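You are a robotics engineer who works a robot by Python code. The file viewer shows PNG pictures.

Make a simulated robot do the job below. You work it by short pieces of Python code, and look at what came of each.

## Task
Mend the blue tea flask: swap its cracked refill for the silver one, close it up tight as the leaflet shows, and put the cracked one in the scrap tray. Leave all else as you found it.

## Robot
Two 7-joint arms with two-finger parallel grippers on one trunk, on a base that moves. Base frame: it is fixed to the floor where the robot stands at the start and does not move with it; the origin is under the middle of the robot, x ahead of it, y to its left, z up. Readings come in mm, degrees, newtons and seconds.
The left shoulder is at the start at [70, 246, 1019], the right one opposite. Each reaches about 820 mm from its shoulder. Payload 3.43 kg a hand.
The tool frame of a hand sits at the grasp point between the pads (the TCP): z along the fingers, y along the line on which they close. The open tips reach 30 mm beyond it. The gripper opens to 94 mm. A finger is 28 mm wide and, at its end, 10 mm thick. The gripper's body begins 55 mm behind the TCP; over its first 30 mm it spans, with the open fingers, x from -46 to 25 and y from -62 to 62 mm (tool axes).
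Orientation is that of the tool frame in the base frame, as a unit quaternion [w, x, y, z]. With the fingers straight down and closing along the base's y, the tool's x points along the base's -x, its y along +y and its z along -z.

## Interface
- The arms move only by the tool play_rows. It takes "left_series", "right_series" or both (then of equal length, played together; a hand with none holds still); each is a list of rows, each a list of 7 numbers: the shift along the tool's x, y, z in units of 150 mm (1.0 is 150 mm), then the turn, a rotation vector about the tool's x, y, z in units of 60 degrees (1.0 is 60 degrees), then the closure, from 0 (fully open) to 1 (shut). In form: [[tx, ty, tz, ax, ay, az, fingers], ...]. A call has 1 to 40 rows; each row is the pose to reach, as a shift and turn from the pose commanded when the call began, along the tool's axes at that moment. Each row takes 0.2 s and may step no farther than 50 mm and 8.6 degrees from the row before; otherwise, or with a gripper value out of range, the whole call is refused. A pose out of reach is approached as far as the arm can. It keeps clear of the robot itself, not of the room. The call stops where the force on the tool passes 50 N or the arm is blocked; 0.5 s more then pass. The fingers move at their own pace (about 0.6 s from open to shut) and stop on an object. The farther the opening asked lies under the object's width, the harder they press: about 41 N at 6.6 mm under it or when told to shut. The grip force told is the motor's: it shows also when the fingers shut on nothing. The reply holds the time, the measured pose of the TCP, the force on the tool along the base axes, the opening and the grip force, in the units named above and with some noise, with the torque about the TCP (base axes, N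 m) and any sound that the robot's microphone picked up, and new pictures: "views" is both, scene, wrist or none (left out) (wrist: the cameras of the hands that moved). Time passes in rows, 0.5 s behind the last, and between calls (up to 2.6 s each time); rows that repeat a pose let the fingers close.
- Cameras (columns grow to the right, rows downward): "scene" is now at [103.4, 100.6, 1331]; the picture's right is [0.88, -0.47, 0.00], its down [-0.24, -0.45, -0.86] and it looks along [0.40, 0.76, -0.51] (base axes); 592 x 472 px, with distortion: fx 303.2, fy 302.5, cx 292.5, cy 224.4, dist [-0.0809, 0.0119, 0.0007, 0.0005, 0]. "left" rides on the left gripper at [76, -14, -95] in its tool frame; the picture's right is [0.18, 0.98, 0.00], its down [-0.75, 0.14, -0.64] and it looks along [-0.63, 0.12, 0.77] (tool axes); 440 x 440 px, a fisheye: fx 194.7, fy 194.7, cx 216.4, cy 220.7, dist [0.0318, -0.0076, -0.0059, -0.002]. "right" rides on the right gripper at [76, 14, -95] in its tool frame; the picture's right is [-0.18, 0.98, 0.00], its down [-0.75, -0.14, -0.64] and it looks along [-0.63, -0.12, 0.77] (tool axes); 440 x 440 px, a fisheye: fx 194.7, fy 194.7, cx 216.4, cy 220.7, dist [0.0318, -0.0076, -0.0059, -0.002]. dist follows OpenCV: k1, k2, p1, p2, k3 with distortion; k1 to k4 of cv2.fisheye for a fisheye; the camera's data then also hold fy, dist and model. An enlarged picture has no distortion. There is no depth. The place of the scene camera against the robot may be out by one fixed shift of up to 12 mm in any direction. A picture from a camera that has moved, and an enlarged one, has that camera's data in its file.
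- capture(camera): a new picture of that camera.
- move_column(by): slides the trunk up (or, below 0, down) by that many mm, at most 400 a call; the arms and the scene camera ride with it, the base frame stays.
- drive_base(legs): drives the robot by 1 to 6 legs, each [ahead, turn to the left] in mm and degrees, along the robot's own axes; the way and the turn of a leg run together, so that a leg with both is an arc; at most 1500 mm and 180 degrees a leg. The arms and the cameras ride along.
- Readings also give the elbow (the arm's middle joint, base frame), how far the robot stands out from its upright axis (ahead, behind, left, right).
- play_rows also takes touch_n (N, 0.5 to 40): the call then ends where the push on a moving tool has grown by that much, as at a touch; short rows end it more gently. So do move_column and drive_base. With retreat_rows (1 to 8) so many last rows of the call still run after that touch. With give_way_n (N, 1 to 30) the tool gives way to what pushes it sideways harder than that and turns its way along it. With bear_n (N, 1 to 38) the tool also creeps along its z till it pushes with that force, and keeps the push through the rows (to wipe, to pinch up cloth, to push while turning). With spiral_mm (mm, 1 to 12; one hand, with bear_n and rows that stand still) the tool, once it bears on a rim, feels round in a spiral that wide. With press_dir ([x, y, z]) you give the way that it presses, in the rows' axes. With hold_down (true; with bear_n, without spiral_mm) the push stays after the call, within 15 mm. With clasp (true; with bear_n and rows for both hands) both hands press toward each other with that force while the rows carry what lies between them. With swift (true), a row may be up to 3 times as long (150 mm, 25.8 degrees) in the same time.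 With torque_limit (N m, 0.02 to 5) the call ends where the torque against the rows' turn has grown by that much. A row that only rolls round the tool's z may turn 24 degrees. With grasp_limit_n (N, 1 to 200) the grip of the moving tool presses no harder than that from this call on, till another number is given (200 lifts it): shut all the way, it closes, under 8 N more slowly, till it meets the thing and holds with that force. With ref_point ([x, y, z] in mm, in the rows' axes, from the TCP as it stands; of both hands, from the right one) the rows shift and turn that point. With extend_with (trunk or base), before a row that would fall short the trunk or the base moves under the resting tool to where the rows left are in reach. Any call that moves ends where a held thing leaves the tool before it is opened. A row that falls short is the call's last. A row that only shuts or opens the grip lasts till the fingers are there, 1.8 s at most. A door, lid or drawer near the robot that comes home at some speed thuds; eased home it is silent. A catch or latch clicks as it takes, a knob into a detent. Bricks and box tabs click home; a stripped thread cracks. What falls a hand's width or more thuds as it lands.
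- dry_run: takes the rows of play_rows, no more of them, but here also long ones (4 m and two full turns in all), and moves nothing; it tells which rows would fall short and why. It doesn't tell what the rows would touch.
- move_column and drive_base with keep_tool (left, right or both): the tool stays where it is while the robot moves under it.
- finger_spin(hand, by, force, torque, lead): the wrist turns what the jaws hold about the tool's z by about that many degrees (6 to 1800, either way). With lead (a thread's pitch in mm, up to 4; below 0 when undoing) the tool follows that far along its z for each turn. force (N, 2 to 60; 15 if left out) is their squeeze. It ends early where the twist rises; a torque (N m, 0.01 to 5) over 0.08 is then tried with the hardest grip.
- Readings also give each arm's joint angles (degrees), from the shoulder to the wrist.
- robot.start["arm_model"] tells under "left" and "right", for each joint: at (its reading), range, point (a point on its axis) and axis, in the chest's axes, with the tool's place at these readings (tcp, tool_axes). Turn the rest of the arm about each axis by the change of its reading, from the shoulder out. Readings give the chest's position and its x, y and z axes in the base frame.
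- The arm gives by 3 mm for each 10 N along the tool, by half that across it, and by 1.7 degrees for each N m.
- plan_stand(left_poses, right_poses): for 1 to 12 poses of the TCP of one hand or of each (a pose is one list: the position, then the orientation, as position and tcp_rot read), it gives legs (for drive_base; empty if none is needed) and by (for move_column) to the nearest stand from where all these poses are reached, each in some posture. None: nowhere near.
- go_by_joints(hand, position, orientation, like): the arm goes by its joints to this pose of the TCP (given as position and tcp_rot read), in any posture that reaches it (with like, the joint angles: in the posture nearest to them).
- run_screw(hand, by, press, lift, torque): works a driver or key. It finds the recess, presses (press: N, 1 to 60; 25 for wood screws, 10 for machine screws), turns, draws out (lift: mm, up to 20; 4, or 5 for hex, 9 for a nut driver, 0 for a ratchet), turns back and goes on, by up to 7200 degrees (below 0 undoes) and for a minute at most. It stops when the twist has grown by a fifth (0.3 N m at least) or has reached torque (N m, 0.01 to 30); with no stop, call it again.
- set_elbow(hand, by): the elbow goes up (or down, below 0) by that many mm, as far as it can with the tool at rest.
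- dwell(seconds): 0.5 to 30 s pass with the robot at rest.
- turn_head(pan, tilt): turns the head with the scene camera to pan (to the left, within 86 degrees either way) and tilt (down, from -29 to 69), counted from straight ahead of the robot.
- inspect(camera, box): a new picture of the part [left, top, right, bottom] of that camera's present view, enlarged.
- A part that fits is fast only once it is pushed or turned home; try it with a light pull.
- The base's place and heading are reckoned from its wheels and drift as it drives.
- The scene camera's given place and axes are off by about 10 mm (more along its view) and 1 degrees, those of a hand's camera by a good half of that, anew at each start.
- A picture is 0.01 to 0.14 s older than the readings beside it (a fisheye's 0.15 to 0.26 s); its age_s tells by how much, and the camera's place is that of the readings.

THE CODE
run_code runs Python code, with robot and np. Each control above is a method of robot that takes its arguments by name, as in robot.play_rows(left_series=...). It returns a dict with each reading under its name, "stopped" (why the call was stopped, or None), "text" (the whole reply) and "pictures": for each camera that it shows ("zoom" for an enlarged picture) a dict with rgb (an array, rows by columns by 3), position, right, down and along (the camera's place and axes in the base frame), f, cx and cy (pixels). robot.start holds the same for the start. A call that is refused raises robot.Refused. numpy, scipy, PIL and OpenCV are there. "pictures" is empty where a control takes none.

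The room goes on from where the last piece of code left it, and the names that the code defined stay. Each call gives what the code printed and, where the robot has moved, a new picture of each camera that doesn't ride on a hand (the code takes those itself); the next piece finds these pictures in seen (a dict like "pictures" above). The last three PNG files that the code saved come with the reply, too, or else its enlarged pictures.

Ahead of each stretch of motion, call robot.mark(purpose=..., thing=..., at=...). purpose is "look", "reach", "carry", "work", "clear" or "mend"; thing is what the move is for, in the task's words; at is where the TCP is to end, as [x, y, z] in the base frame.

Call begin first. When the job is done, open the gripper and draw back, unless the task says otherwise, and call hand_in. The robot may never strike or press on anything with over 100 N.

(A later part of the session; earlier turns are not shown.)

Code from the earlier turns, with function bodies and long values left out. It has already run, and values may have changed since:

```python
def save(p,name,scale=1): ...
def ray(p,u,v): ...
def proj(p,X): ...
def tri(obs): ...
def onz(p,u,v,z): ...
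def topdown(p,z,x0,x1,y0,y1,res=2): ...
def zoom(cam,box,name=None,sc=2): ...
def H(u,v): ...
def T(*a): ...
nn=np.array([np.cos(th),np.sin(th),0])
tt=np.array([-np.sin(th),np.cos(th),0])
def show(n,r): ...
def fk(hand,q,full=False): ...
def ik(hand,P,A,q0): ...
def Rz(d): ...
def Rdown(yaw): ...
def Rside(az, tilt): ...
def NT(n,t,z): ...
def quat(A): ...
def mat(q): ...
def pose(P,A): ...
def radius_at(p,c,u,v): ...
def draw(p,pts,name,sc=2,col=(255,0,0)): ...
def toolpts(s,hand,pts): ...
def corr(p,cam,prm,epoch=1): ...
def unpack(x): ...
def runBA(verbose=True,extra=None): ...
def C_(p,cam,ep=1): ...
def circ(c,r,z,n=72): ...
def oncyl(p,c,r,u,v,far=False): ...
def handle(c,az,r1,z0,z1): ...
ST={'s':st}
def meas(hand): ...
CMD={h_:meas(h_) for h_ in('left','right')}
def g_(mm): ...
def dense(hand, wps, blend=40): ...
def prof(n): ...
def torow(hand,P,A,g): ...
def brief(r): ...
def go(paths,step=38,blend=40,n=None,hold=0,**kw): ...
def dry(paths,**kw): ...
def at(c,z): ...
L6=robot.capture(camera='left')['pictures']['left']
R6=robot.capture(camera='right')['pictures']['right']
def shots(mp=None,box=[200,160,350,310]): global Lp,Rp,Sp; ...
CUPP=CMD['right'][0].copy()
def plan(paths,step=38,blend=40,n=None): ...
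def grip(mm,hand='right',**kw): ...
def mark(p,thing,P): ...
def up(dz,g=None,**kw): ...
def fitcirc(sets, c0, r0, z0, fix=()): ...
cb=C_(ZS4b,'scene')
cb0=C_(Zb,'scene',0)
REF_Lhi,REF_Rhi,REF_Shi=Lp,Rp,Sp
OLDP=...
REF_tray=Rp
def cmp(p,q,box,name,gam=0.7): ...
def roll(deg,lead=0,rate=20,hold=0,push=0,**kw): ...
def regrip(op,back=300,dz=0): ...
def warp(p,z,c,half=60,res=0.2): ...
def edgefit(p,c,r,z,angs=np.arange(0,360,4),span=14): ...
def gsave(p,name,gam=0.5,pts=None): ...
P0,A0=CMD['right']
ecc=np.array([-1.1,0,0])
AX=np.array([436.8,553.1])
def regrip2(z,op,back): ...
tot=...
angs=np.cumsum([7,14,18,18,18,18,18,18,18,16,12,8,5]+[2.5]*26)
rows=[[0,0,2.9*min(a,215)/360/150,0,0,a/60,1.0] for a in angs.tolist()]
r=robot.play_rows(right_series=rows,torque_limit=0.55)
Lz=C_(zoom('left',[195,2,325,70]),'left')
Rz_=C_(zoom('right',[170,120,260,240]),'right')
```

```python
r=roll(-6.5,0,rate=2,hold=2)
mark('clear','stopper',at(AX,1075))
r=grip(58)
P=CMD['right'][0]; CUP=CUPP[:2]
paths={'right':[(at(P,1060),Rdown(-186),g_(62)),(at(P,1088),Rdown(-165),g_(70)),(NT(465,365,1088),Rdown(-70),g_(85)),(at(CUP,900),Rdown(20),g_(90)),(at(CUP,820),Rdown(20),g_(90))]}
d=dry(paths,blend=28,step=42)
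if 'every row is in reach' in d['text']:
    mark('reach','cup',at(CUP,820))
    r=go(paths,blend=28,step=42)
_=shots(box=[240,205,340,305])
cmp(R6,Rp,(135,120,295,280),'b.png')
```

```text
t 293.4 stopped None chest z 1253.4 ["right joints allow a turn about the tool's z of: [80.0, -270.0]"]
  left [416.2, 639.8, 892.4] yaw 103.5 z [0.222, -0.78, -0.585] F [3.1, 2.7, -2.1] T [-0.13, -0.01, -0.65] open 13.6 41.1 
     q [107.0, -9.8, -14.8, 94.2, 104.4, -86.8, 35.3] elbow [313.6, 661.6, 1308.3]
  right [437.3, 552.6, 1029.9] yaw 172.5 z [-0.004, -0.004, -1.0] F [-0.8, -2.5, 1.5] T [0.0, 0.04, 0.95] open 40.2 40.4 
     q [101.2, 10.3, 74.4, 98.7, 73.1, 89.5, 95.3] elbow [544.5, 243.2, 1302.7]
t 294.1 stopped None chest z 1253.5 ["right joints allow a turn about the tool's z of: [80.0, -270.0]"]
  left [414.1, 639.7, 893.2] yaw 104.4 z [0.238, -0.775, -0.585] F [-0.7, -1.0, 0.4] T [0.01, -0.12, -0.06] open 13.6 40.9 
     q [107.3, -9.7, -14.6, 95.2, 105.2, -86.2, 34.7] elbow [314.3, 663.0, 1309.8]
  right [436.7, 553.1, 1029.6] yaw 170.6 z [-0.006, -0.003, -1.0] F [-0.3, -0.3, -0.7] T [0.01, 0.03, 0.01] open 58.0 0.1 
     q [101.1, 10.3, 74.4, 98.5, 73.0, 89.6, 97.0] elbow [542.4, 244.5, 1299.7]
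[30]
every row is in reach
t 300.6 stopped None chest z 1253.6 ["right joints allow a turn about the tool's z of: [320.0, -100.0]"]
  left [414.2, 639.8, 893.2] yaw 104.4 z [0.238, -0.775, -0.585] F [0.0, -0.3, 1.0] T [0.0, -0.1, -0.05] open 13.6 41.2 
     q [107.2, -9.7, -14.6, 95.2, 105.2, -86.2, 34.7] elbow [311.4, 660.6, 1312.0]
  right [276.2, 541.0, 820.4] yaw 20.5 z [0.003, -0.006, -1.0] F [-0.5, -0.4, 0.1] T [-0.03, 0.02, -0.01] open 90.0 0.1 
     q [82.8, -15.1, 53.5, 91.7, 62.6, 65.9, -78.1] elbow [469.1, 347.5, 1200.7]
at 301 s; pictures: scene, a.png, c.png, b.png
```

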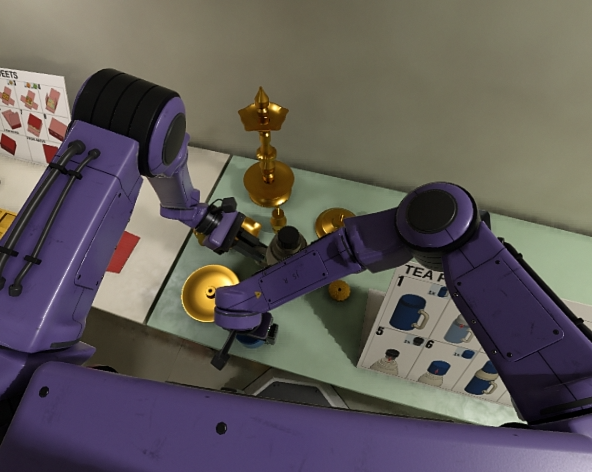

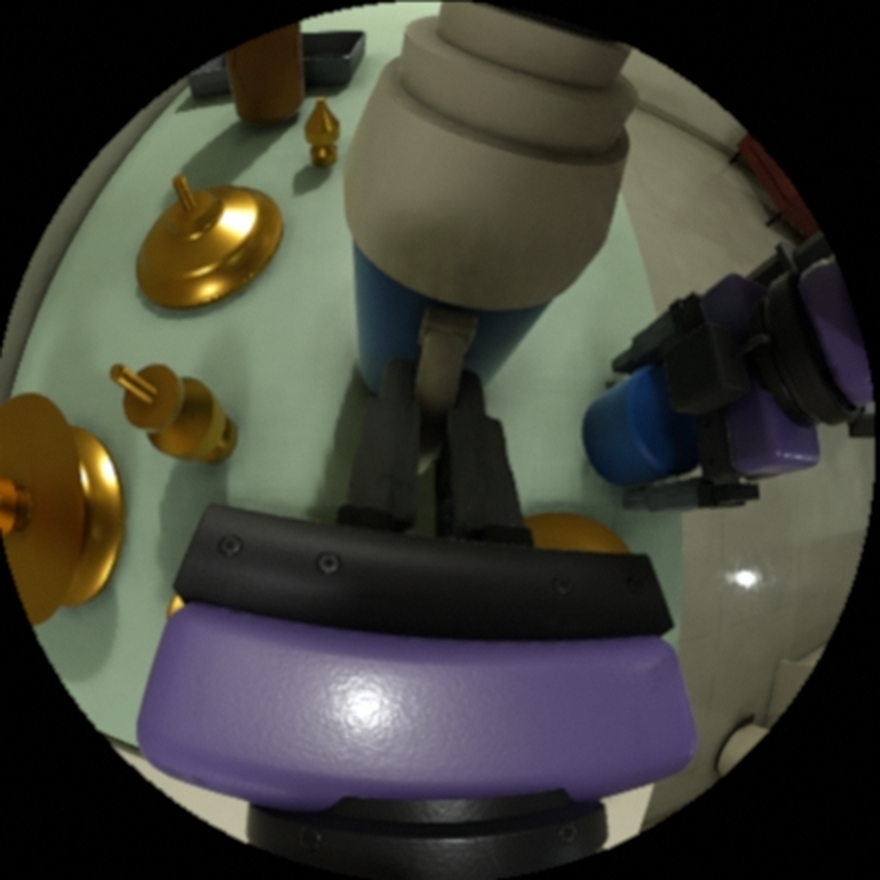

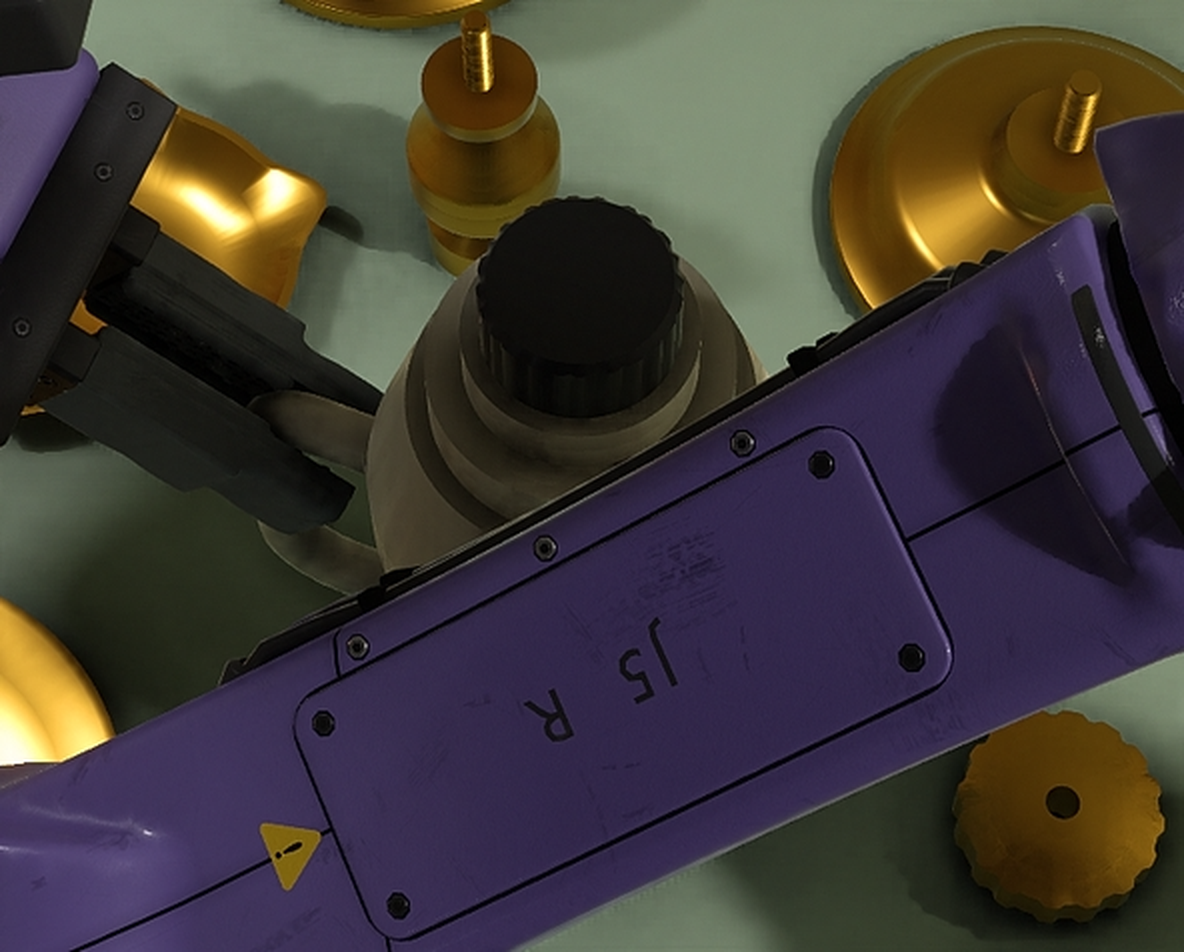

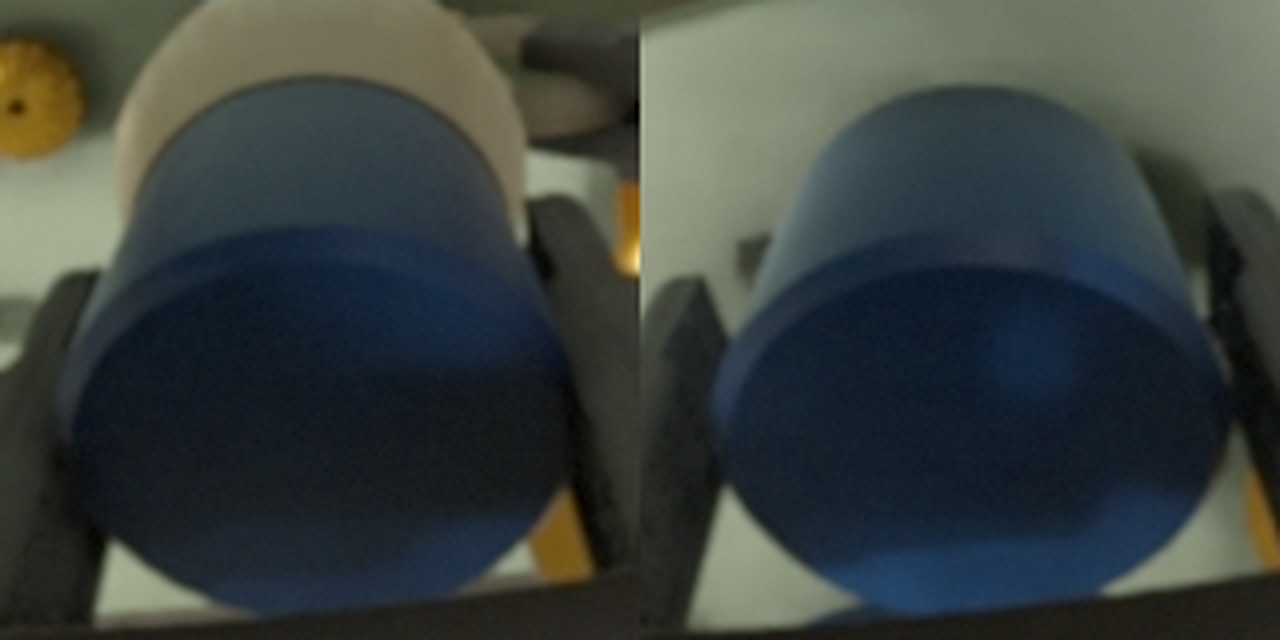

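```python
c2=CUP+(2.0*tt+1.0*nn)[:2]
r=go({'right':[(at(c2,820),Rdown(20),g_(84))]},n=1)
r=grip(66); gc=g_(66)
print('stopper axis',edgefit(Sp,AX,20.3,1014.5,np.arange(-50,125,3),span=5))
c_=AX+np.array([0.3,0.3])
paths={'right':[(at(c2,905),Rdown(20),gc),(NT(475,368,1088),Rdown(20),gc),(at(c_,1097),Rdown(20),gc),(at(c_,1030),Rdown(20),gc)]}
mark('carry','cup',at(c_,1007))
r=go(paths,blend=25,step=34)
_=shots(box=[240,200,340,300])
Lz=C_(zoom('left',[175,5,335,110]),'left'); Rz_=C_(zoom('right',[155,100,280,200]),'right')
gsave(Lz,'a.png',0.7); gsave(Rz_,'b.png',0.6); gsave(Sp,'c.png',0.6)
```

```text
t 301.2 stopped None chest z 1253.6 ["right joints allow a turn about the tool's z of: [320.0, -100.0]"]
  left [414.2, 639.8, 893.2] yaw 104.4 z [0.238, -0.775, -0.585] F [-0.4, -1.0, -0.3] T [0.02, -0.07, -0.11] open 13.6 40.7 
     q [107.2, -9.7, -14.6, 95.2, 105.2, -86.2, 34.7] elbow [311.4, 660.6, 1312.0]
  right [277.8, 543.6, 820.0] yaw 20.6 z [-0.003, 0.004, -1.0] F [-0.2, 0.0, 0.0] T [-0.01, -0.01, 0.0] open 83.9 0.0 
     q [82.6, -14.9, 53.7, 91.4, 62.6, 65.5, -78.3] elbow [473.3, 342.1, 1200.7]
t 301.8 stopped None chest z 1253.6 ["right joints allow a turn about the tool's z of: [320.0, -100.0]"]
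  left [414.2, 639.8, 893.2] yaw 104.4 z [0.238, -0.775, -0.585] F [-0.4, -0.2, -0.4] T [-0.03, -0.14, -0.1] open 13.6 41.1 
     q [107.2, -9.7, -14.6, 95.2, 105.2, -86.2, 34.7] elbow [311.4, 660.6, 1312.0]
  right [278.2, 543.9, 821.2] yaw 20.6 z [-0.003, 0.004, -1.0] F [-0.6, 0.6, -0.4] T [0.02, -0.01, 0.0] open 74.3 33.6 
     q [82.7, -14.9, 53.7, 91.5, 62.7, 65.6, -78.3] elbow [473.3, 342.1, 1200.7]
stopper axis [434.9 552.3  20.8]
t 305.6 stopped None chest z 1253.6 ["right joints allow a turn about the tool's z of: [340.0, -60.0]"]
  left [414.3, 639.8, 893.3] yaw 104.5 z [0.236, -0.773, -0.588] F [-0.8, 0.6, 0.0] T [0.01, -0.12, -0.1] open 13.6 41.2 
     q [107.2, -9.7, -14.6, 95.2, 105.1, -86.2, 34.7] elbow [311.4, 660.6, 1312.0]
  right [436.9, 554.7, 1030.7] yaw 20.6 z [0.002, -0.002, -1.0] F [-0.3, 0.1, -0.2] T [0.0, -0.02, -0.02] open 74.1 33.5 
     q [106.2, 8.3, 69.6, 98.4, 79.9, 83.7, -111.3] elbow [534.2, 251.2, 1325.5]
at 306 s; pictures: scene, a.png, b.png, c.png
```

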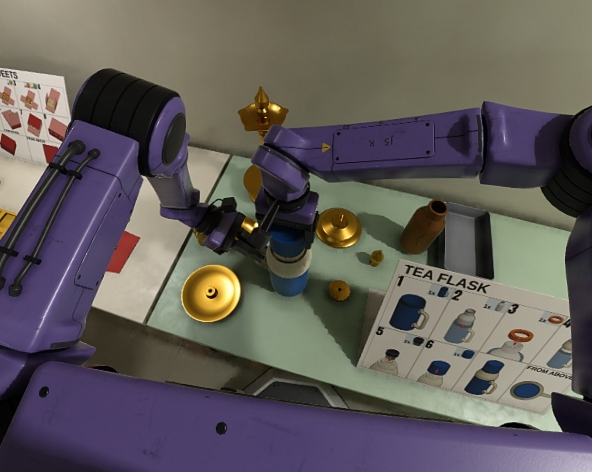

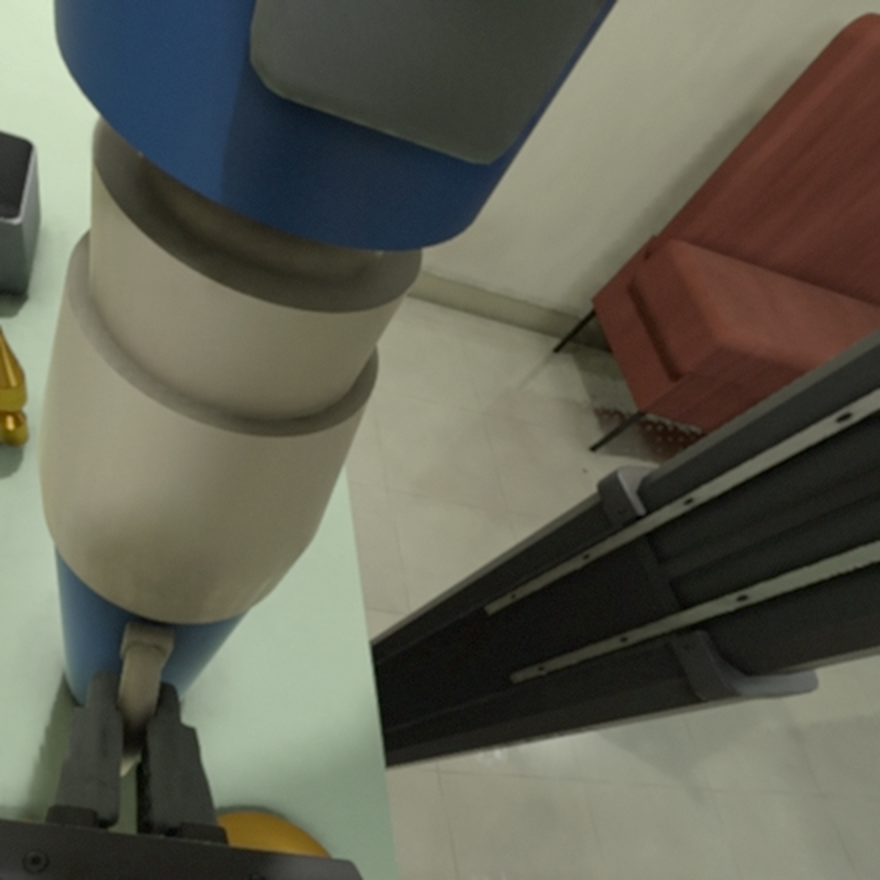

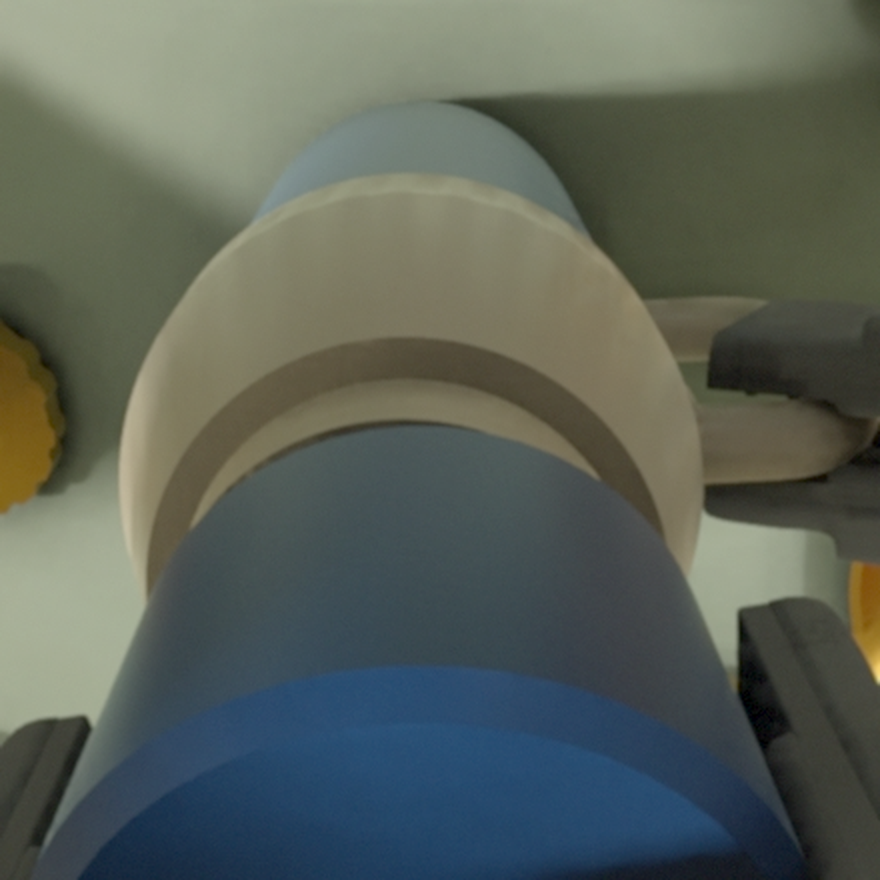

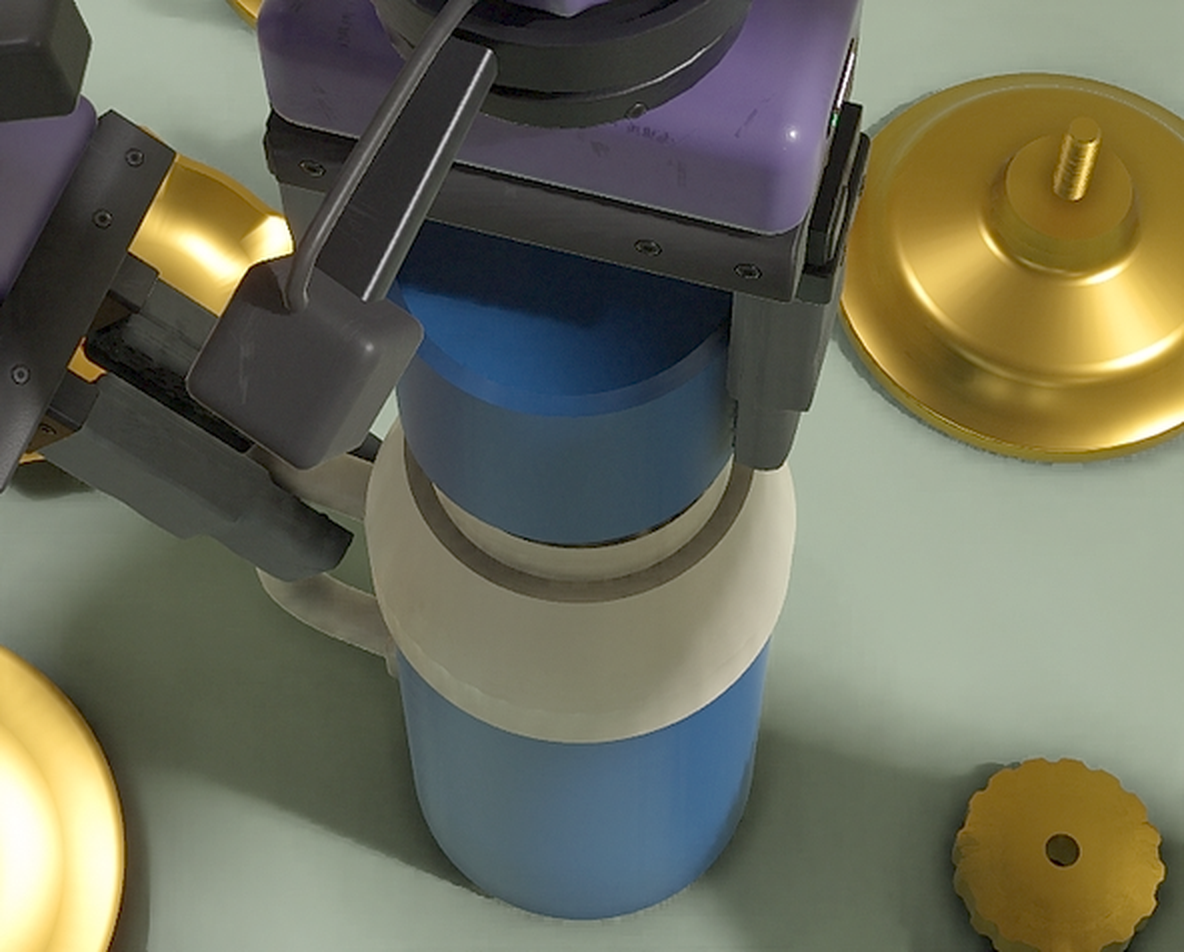

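```python
A3=at(AX,0)
a1,a2=radius_at(Lz,A3,56,10),radius_at(Lz,A3,530,133); b1,b2=radius_at(Lz,A3,91,200),radius_at(Lz,A3,385,325)
dn=(b1+b2)/2-(a1+a2)/2; print(a1,a2,b1,b2,'dn',dn)
e1=edgefit(Rz_,AX,37.3,986.5,np.arange(140,262,2),span=5); e2=edgefit(Rz_,AX,37.8,964,np.arange(140,262,2),span=5); print(e1,e2)
c_=c_+(np.clip(dn,-2.5,2.5)*nn-1.7*tt)[:2]
mark('work','press the cup home',at(c_,1006))
r=go({'right':[(at(c_,1026),Rdown(20),gc),(at(c_,1000),Rdown(20),gc)]},step=3,blend=2,touch_n=16)
_=shots(box=[240,200,340,300])
Lz=C_(zoom('left',[175,5,335,110]),'left')
gsave(Lz,'a.png',0.7); cmp(L6,Lp,(170,0,340,160),'b.png'); gsave(Sp,'c.png',0.6)
```

```text
38.094355754292536 -36.02956240313882 32.56690355916925 -32.3962146846243 dn -0.9470522383043836
[437.3 554.4  36.2] [435.8 552.7  37.3]
t 309.0 stopped stopped in row 13 (right hand): the force on the tool changed by as much as was asked; the commanded pose now lies on the row's line, as far along as the tool got chest z 1253.4 ["right joints allow a turn about the tool's z of: [340.0, -60.0]", 'heard: snap', "stopped in row 13 (right hand): the force on the tool changed by as much as was asked; the commanded pose now lies on the row's line, as far along as the tool got"]
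  left [414.4, 639.9, 893.2] yaw 104.4 z [0.234, -0.774, -0.588] F [-1.1, -1.3, 0.7] T [-0.04, 0.04, -0.04] open 13.6 40.8 
     q [107.2, -9.7, -14.6, 95.0, 105.1, -86.2, 34.8] elbow [309.5, 660.1, 1311.6]
  right [436.2, 552.1, 1007.2] yaw 20.6 z [-0.001, 0.004, -1.0] F [0.3, 0.1, -0.2] T [-0.05, 0.05, -0.04] open 74.1 33.5 
     q [103.9, 8.2, 68.2, 98.6, 78.4, 81.2, -109.6] elbow [535.2, 252.4, 1312.9]
at 309 s; pictures: scene, a.png, b.png, c.png
```

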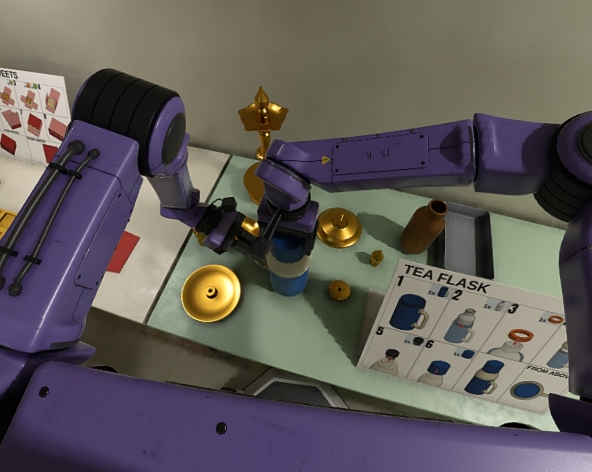

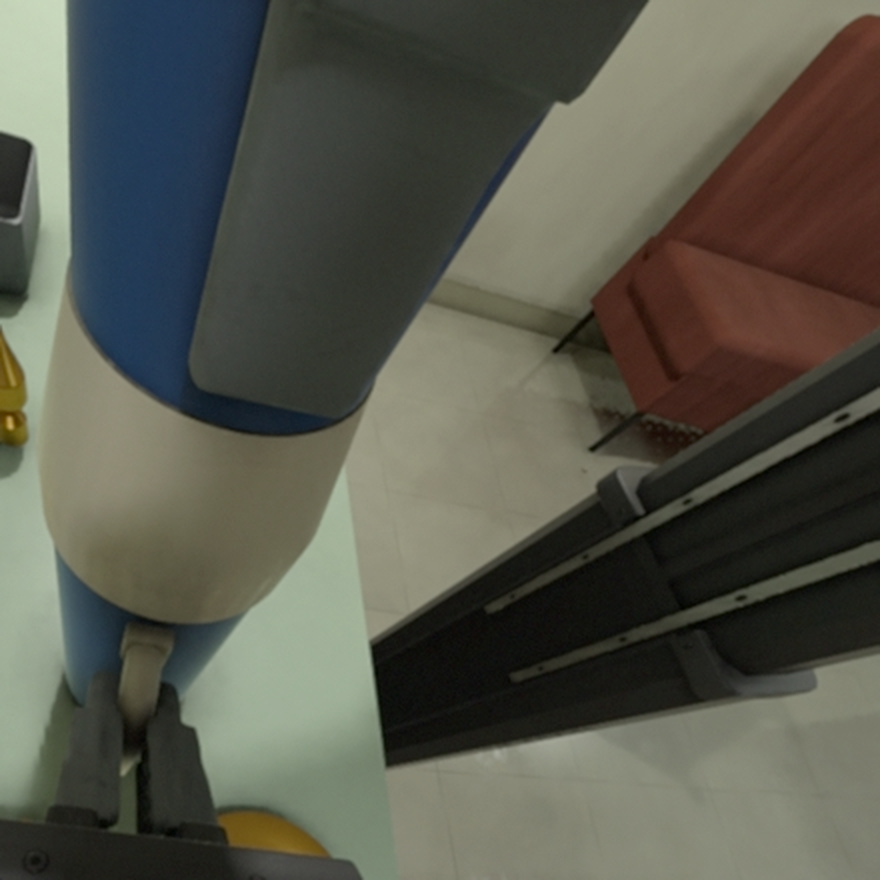

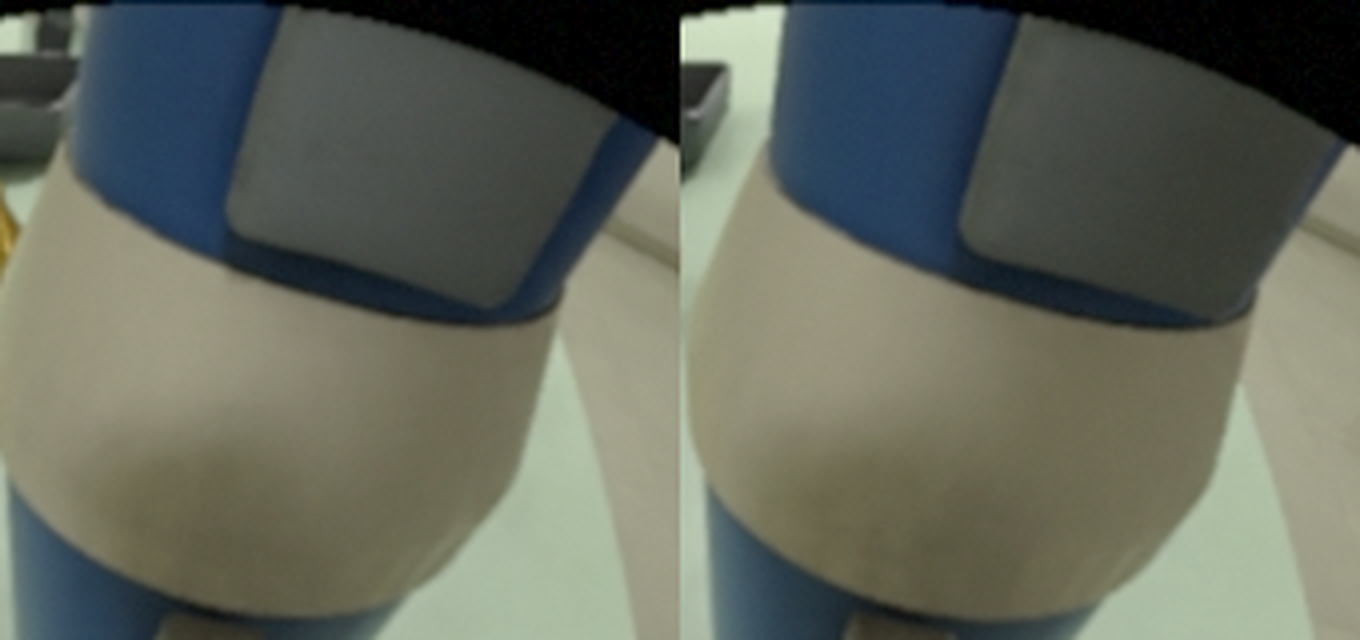

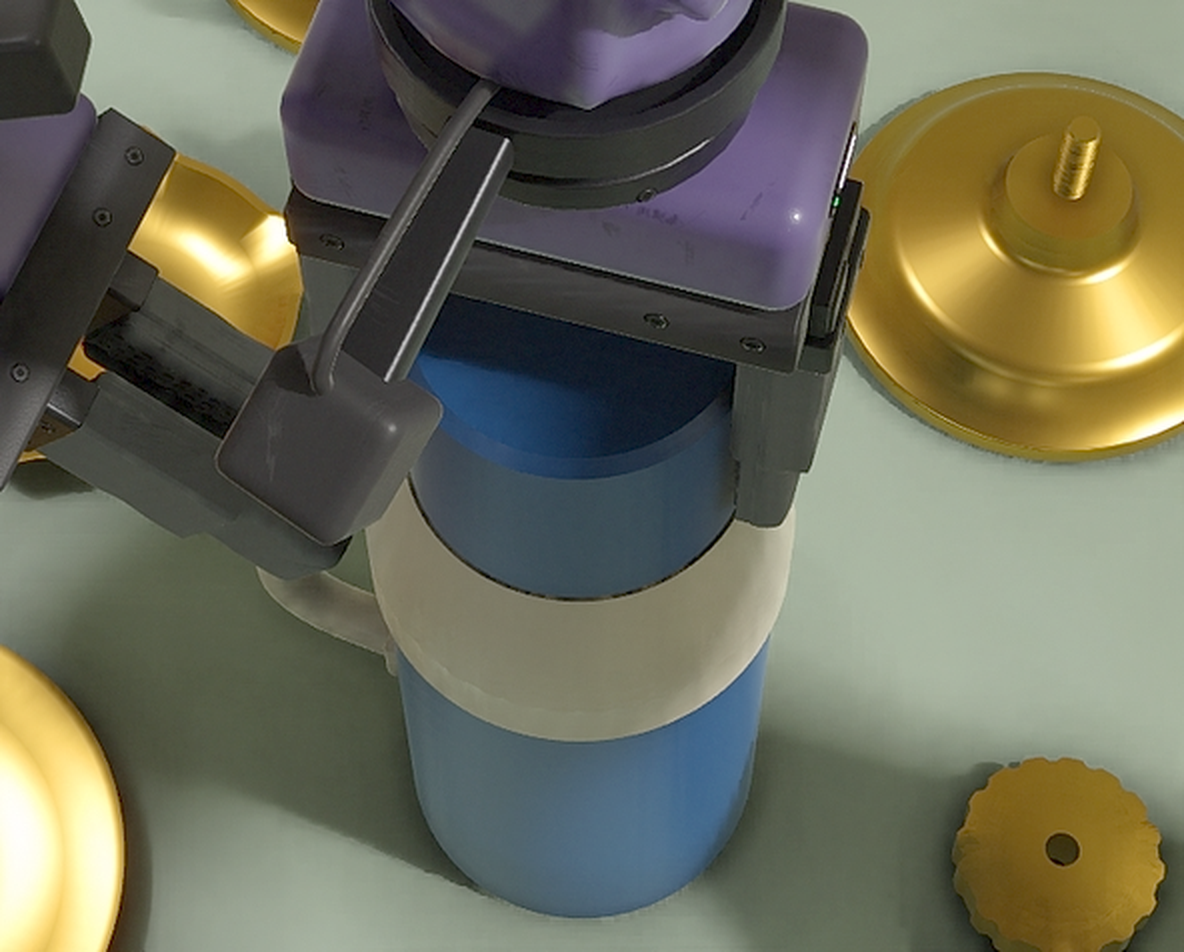

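```python
r=up(1.1,n=1,hold=3)
St=C_(zoom('scene',[390,185,540,305]),'scene'); save(St,'a.png',2)
for nm,obs in [('FR',[(cb,580,583),(REF_tray,446,125)]),('BR',[(cb,549,215),(REF_tray,703,292),(cb0,558,291)]),('BL',[(cb,308,167),(REF_tray,781,177),(cb0,206,261)])]:
    show(nm,T(*obs))
```

```text
t 309.8 stopped None chest z 1253.6 ["right joints allow a turn about the tool's z of: [340.0, -60.0]"]
  left [416.3, 638.9, 894.1] yaw 104.5 z [0.233, -0.774, -0.589] F [-0.6, -2.1, 1.6] T [0.06, 0.01, -0.06] open 13.6 41.2 
     q [107.2, -9.8, -14.6, 95.0, 105.1, -86.1, 34.8] elbow [314.4, 657.3, 1308.6]
  right [437.0, 552.6, 1006.3] yaw 20.6 z [-0.001, 0.006, -1.0] F [-0.1, 2.1, -3.1] T [0.02, 0.05, -0.06] open 74.1 33.6 
     q [103.9, 8.3, 68.2, 98.7, 78.4, 81.2, -109.6] elbow [538.6, 251.1, 1309.8]
FR [722.5 126.3 820.4] n,t [ 722.5 -125.9] [1.4 1.4]
BR [921.6 198.7 819.4] n,t [ 934.4 -125.2] [1.1 1.4 2. ]
BL [881.5 315.2 816.9] n,t [936.1  -2. ] [1.7 3.5 1.8]
at 310 s; pictures: scene, a.png
```

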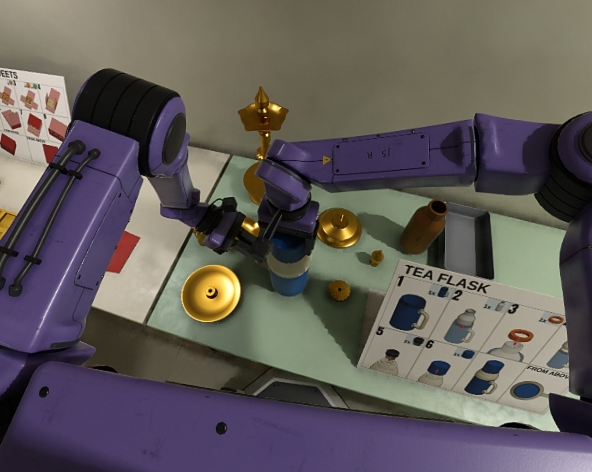

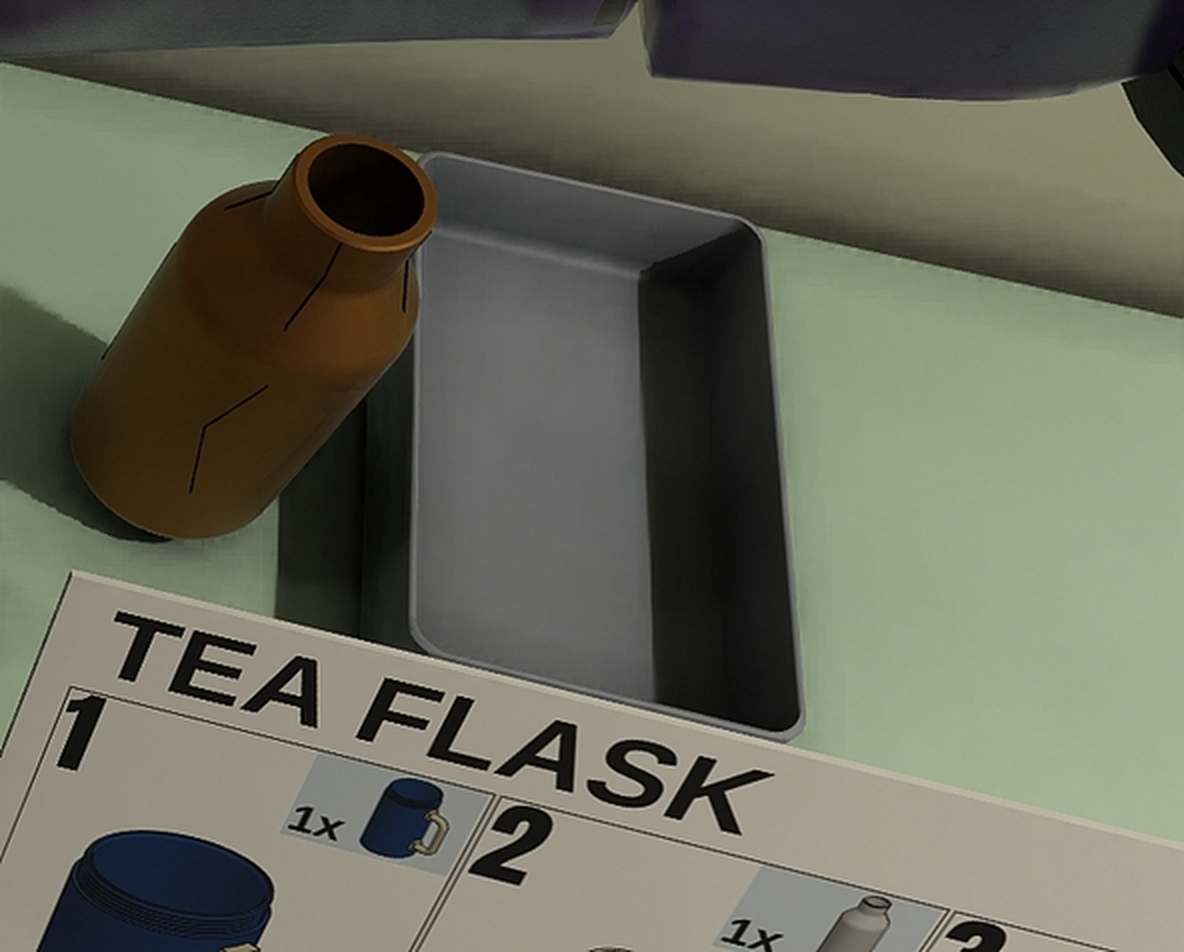

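```python
CMD['left']=meas('left'); PLn,ALn=CMD['left']; P,A=CMD['right']
mark('clear','blue tea flask',at(P,1080))
r=go({'left':[(PLn,ALn,g_(44))],'right':[(P-[0,0,1.0],A,g_(92))]},n=1,hold=2)
OLD=OLDP[:2]
paths={'left':[(PLn-ALn[:,2]*65,ALn,g_(50)),(PLn-ALn[:,2]*130+[0,0,70],ALn,0)],
 'right':[(at(P,1090),Rdown(20),g_(92)),(NT(740,250,1095),Rdown(3),g_(72)),(at(OLD,1055),Rdown(-15),g_(62)),(at(OLD,975),Rdown(-15),g_(60))]}
d=dry(paths,blend=25,step=34)
if 'every row is in reach' in d['text']:
    mark('reach','cracked refill',at(OLD,975))
    r=go(paths,blend=25,step=34)
_=shots(box=[235,205,345,305])
cmp(REF_Rhi,Rp,(140,100,290,260),'b.png')
```

```text
t 310.5 stopped None chest z 1253.6 ["left joints allow a turn about the tool's z of: [190.0, -130.0]", "right joints allow a turn about the tool's z of: [340.0, -60.0]"]
  left [416.5, 639.2, 893.9] yaw 104.4 z [0.236, -0.775, -0.587] F [-0.9, 0.6, -0.3] T [0.0, 0.0, -0.02] open 43.5 0.1 
     q [107.2, -9.7, -14.6, 94.9, 105.0, -86.2, 34.8] elbow [314.4, 657.3, 1308.6]
  right [437.0, 552.9, 1006.2] yaw 20.5 z [0.002, -0.002, -1.0] F [0.0, 0.1, 0.1] T [0.0, 0.01, -0.01] open 92.2 0.1 
     q [104.1, 7.9, 68.0, 98.4, 78.4, 81.6, -109.7] elbow [534.3, 254.4, 1312.0]
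[19, 19]
every row is in reach
t 314.8 stopped None chest z 1253.4 ["left joints allow a turn about the tool's z of: [220.0, -120.0]", "right joints allow a turn about the tool's z of: [300.0, -50.0]"]
  left [384.0, 739.1, 1039.4] yaw 104.6 z [0.237, -0.773, -0.589] F [-0.4, -0.5, 0.8] T [0.01, 0.04, 0.01] open 93.7 0.0 
     q [127.3, -1.4, -24.5, 99.7, 94.7, -102.8, 49.7] elbow [260.4, 684.2, 1407.7]
  right [717.5, 337.0, 975.5] yaw -15.4 z [0.003, -0.008, -1.0] F [-0.2, -0.7, 0.8] T [-0.03, 0.04, -0.02] open 58.9 0.0 
     q [104.2, 45.3, 55.9, 88.0, 78.8, 79.4, -121.2] elbow [564.0, 67.8, 1291.4]
at 315 s; pictures: scene, a.png, c.png, b.png
```

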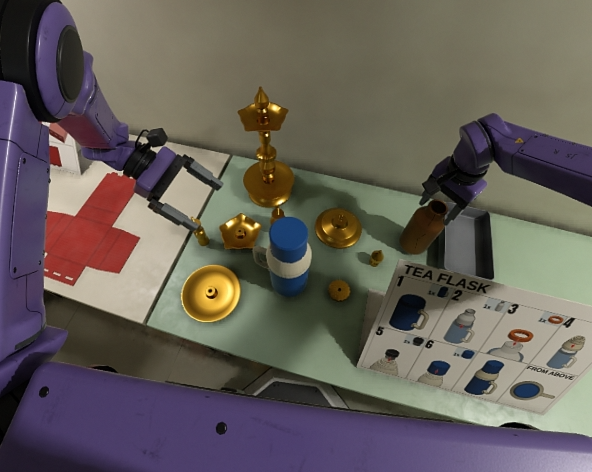

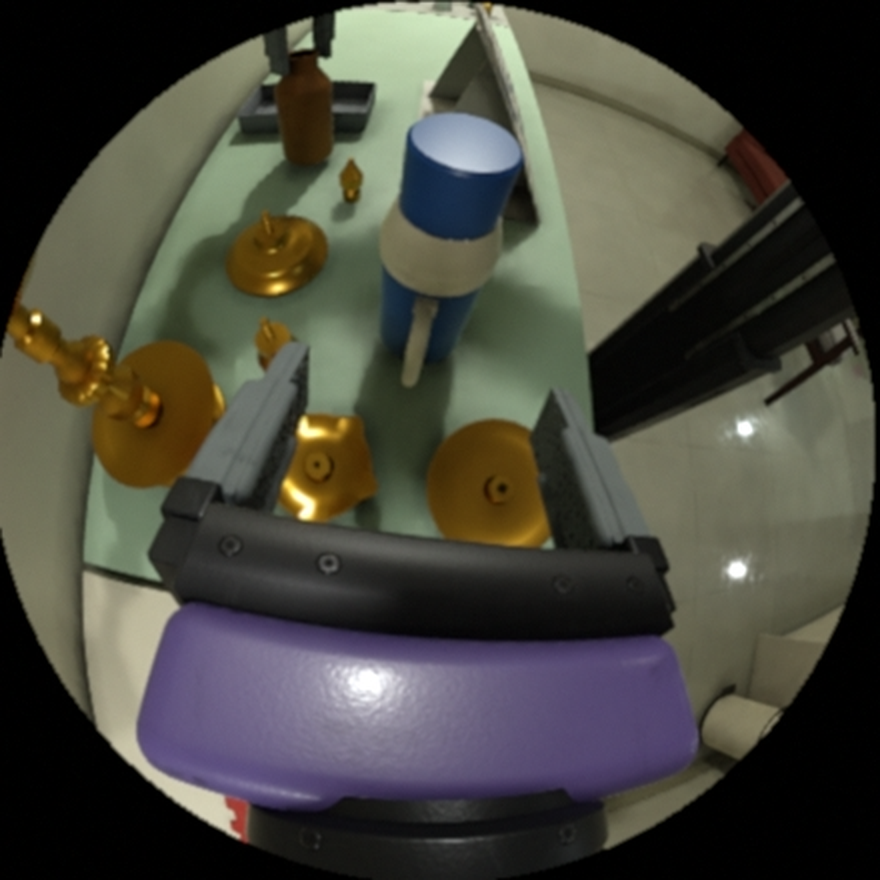

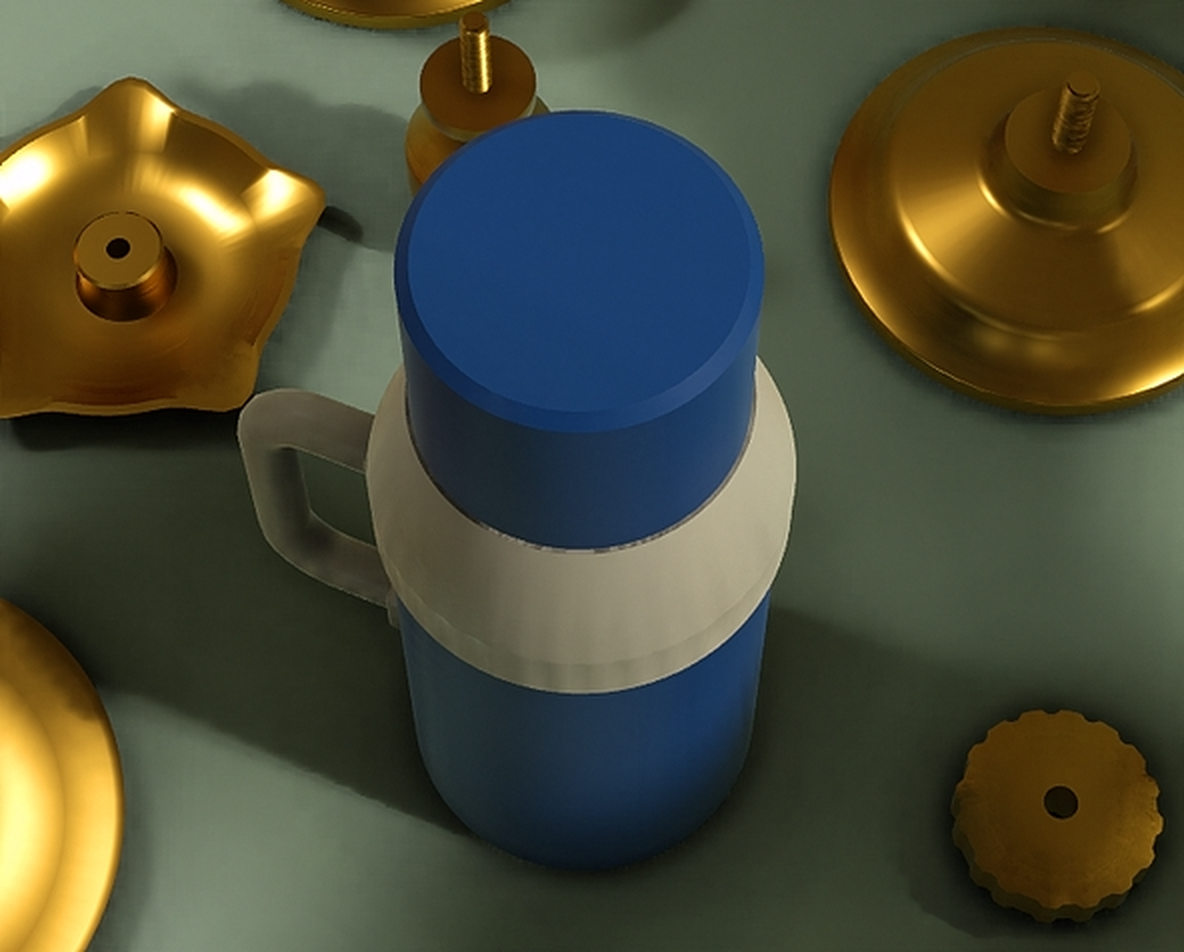

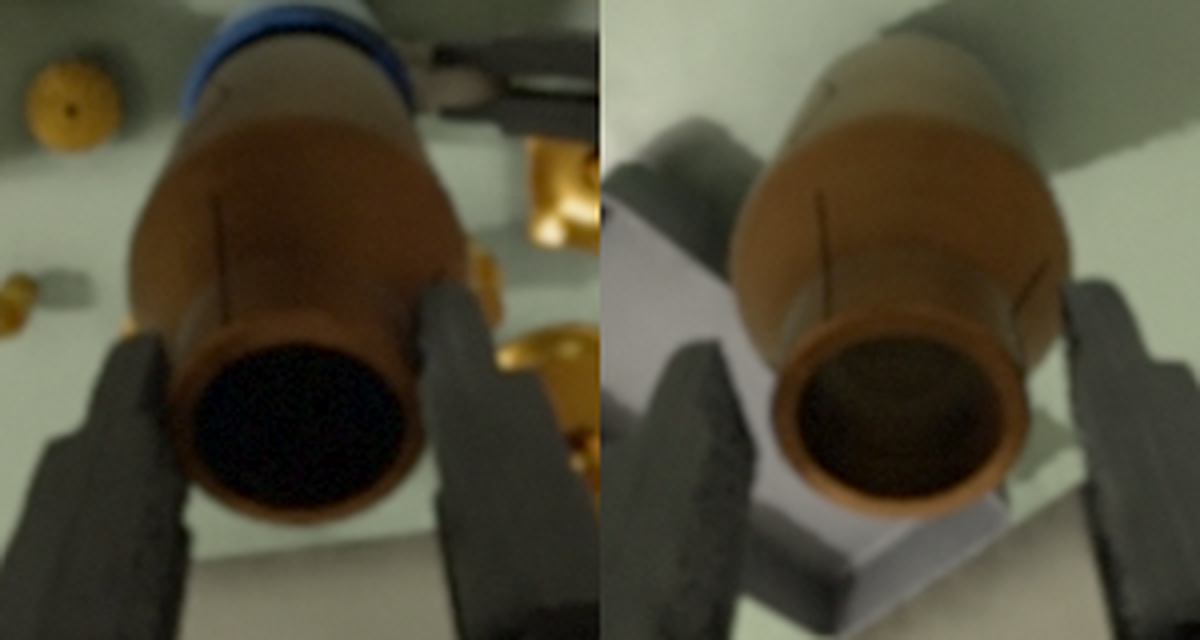

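```python
r=grip(0,grasp_limit_n=18)
TR=NT(822,-64,0)[:2]
paths={'right':[(at(OLD,1058),Rdown(-15),1),(at(TR,1058),Rdown(-25),1),(at(TR,988),Rdown(-25),1)]}
d=dry(paths,blend=25,step=26)
if 'every row is in reach' in d['text'] and 40<r['right_opening']<47:
    mark('carry','cracked refill to the scrap tray',at(TR,978))
    r=go(paths,blend=25,step=26)
    if not r['stopped']:
        r=go({'right':[(at(TR,970),Rdown(-25),1)]},step=2.5,touch_n=3.5)
        if r['stopped'] and r['right_contact_force'][2]<-0.5: r=up(-1.4,n=1,hold=2)
_=shots(box=[400,160,560,305])
```

```text
t 316.3 stopped None chest z 1253.3 ["right joints allow a turn about the tool's z of: [300.0, -50.0]"]
  left [384.0, 739.1, 1039.2] yaw 104.6 z [0.237, -0.773, -0.589] F [-0.8, 0.6, 0.8] T [0.0, -0.02, 0.01] open 93.7 0.0 
     q [127.3, -1.5, -24.5, 99.8, 94.7, -102.8, 49.7] elbow [260.4, 684.2, 1407.7]
  right [717.0, 336.7, 975.2] yaw -15.4 z [0.001, -0.008, -1.0] F [1.0, -0.1, 0.4] T [-0.01, 0.04, 0.0] open 43.8 16.2 
     q [104.2, 45.4, 55.9, 88.1, 78.7, 79.4, -121.2] elbow [564.0, 67.8, 1291.4]
[14]
every row is in reach
t 319.7 stopped None chest z 1253.3 ["right joints allow a turn about the tool's z of: [310.0, -30.0]"]
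  left [384.1, 739.0, 1039.2] yaw 104.6 z [0.237, -0.773, -0.589] F [0.0, 0.3, 0.3] T [0.0, -0.01, 0.02] open 93.7 0.1 
     q [127.3, -1.5, -24.5, 99.8, 94.7, -102.8, 49.7] elbow [260.4, 684.2, 1407.7]
  right [792.8, 215.9, 990.8] yaw -25.2 z [0.0, -0.008, -1.0] F [0.4, 0.2, -2.4] T [-0.02, -0.03, 0.02] open 43.8 16.5 
     q [107.6, 55.4, 51.4, 77.5, 81.7, 82.4, -133.9] elbow [546.9, 16.7, 1290.5]
t 321.8 stopped stopped in row 8 (right hand): the force on the tool changed by as much as was asked; the commanded pose now lies on the row's line, as far along as the tool got chest z 1253.3 ["right joints allow a turn about the tool's z of: [310.0, -30.0]", "stopped in row 8 (right hand): the force on the tool changed by as much as was asked; the commanded pose now lies on the row's line, as far along as the tool got"]
  left [384.1, 738.9, 1039.2] yaw 104.6 z [0.237, -0.773, -0.589] F [0.0, -0.4, 0.3] T [0.0, 0.0, 0.02] open 93.7 0.1 
     q [127.3, -1.5, -24.5, 99.8, 94.7, -102.8, 49.7] elbow [260.4, 684.2, 1407.7]
  right [794.0, 216.8, 979.3] yaw -25.2 z [0.0, -0.008, -1.0] F [-0.6, -0.4, -2.7] T [0.0, 0.04, -0.03] open 43.7 16.2 
     q [106.0, 55.0, 51.5, 76.8, 82.2, 80.9, -133.6] elbow [548.8, 19.7, 1286.0]
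t 322.4 stopped None chest z 1253.4 ["right joints allow a turn about the tool's z of: [310.0, -30.0]"]
  left [383.7, 739.0, 1039.3] yaw 104.6 z [0.237, -0.771, -0.591] F [-0.2, -0.8, -1.1] T [0.01, -0.01, 0.03] open 93.7 0.1 
     q [127.3, -1.5, -24.5, 99.8, 94.7, -102.8, 49.7] elbow [260.4, 684.2, 1407.7]
  right [794.0, 216.9, 979.3] yaw -25.2 z [0.0, -0.008, -1.0] F [-1.2, 0.0, 0.6] T [0.0, 0.03, -0.02] open 43.7 16.0 
     q [105.9, 54.9, 51.5, 76.6, 82.2, 80.9, -133.7] elbow [552.6, 20.7, 1286.1]
at 322 s; pictures: scene, a.png, b.png, c.png
```

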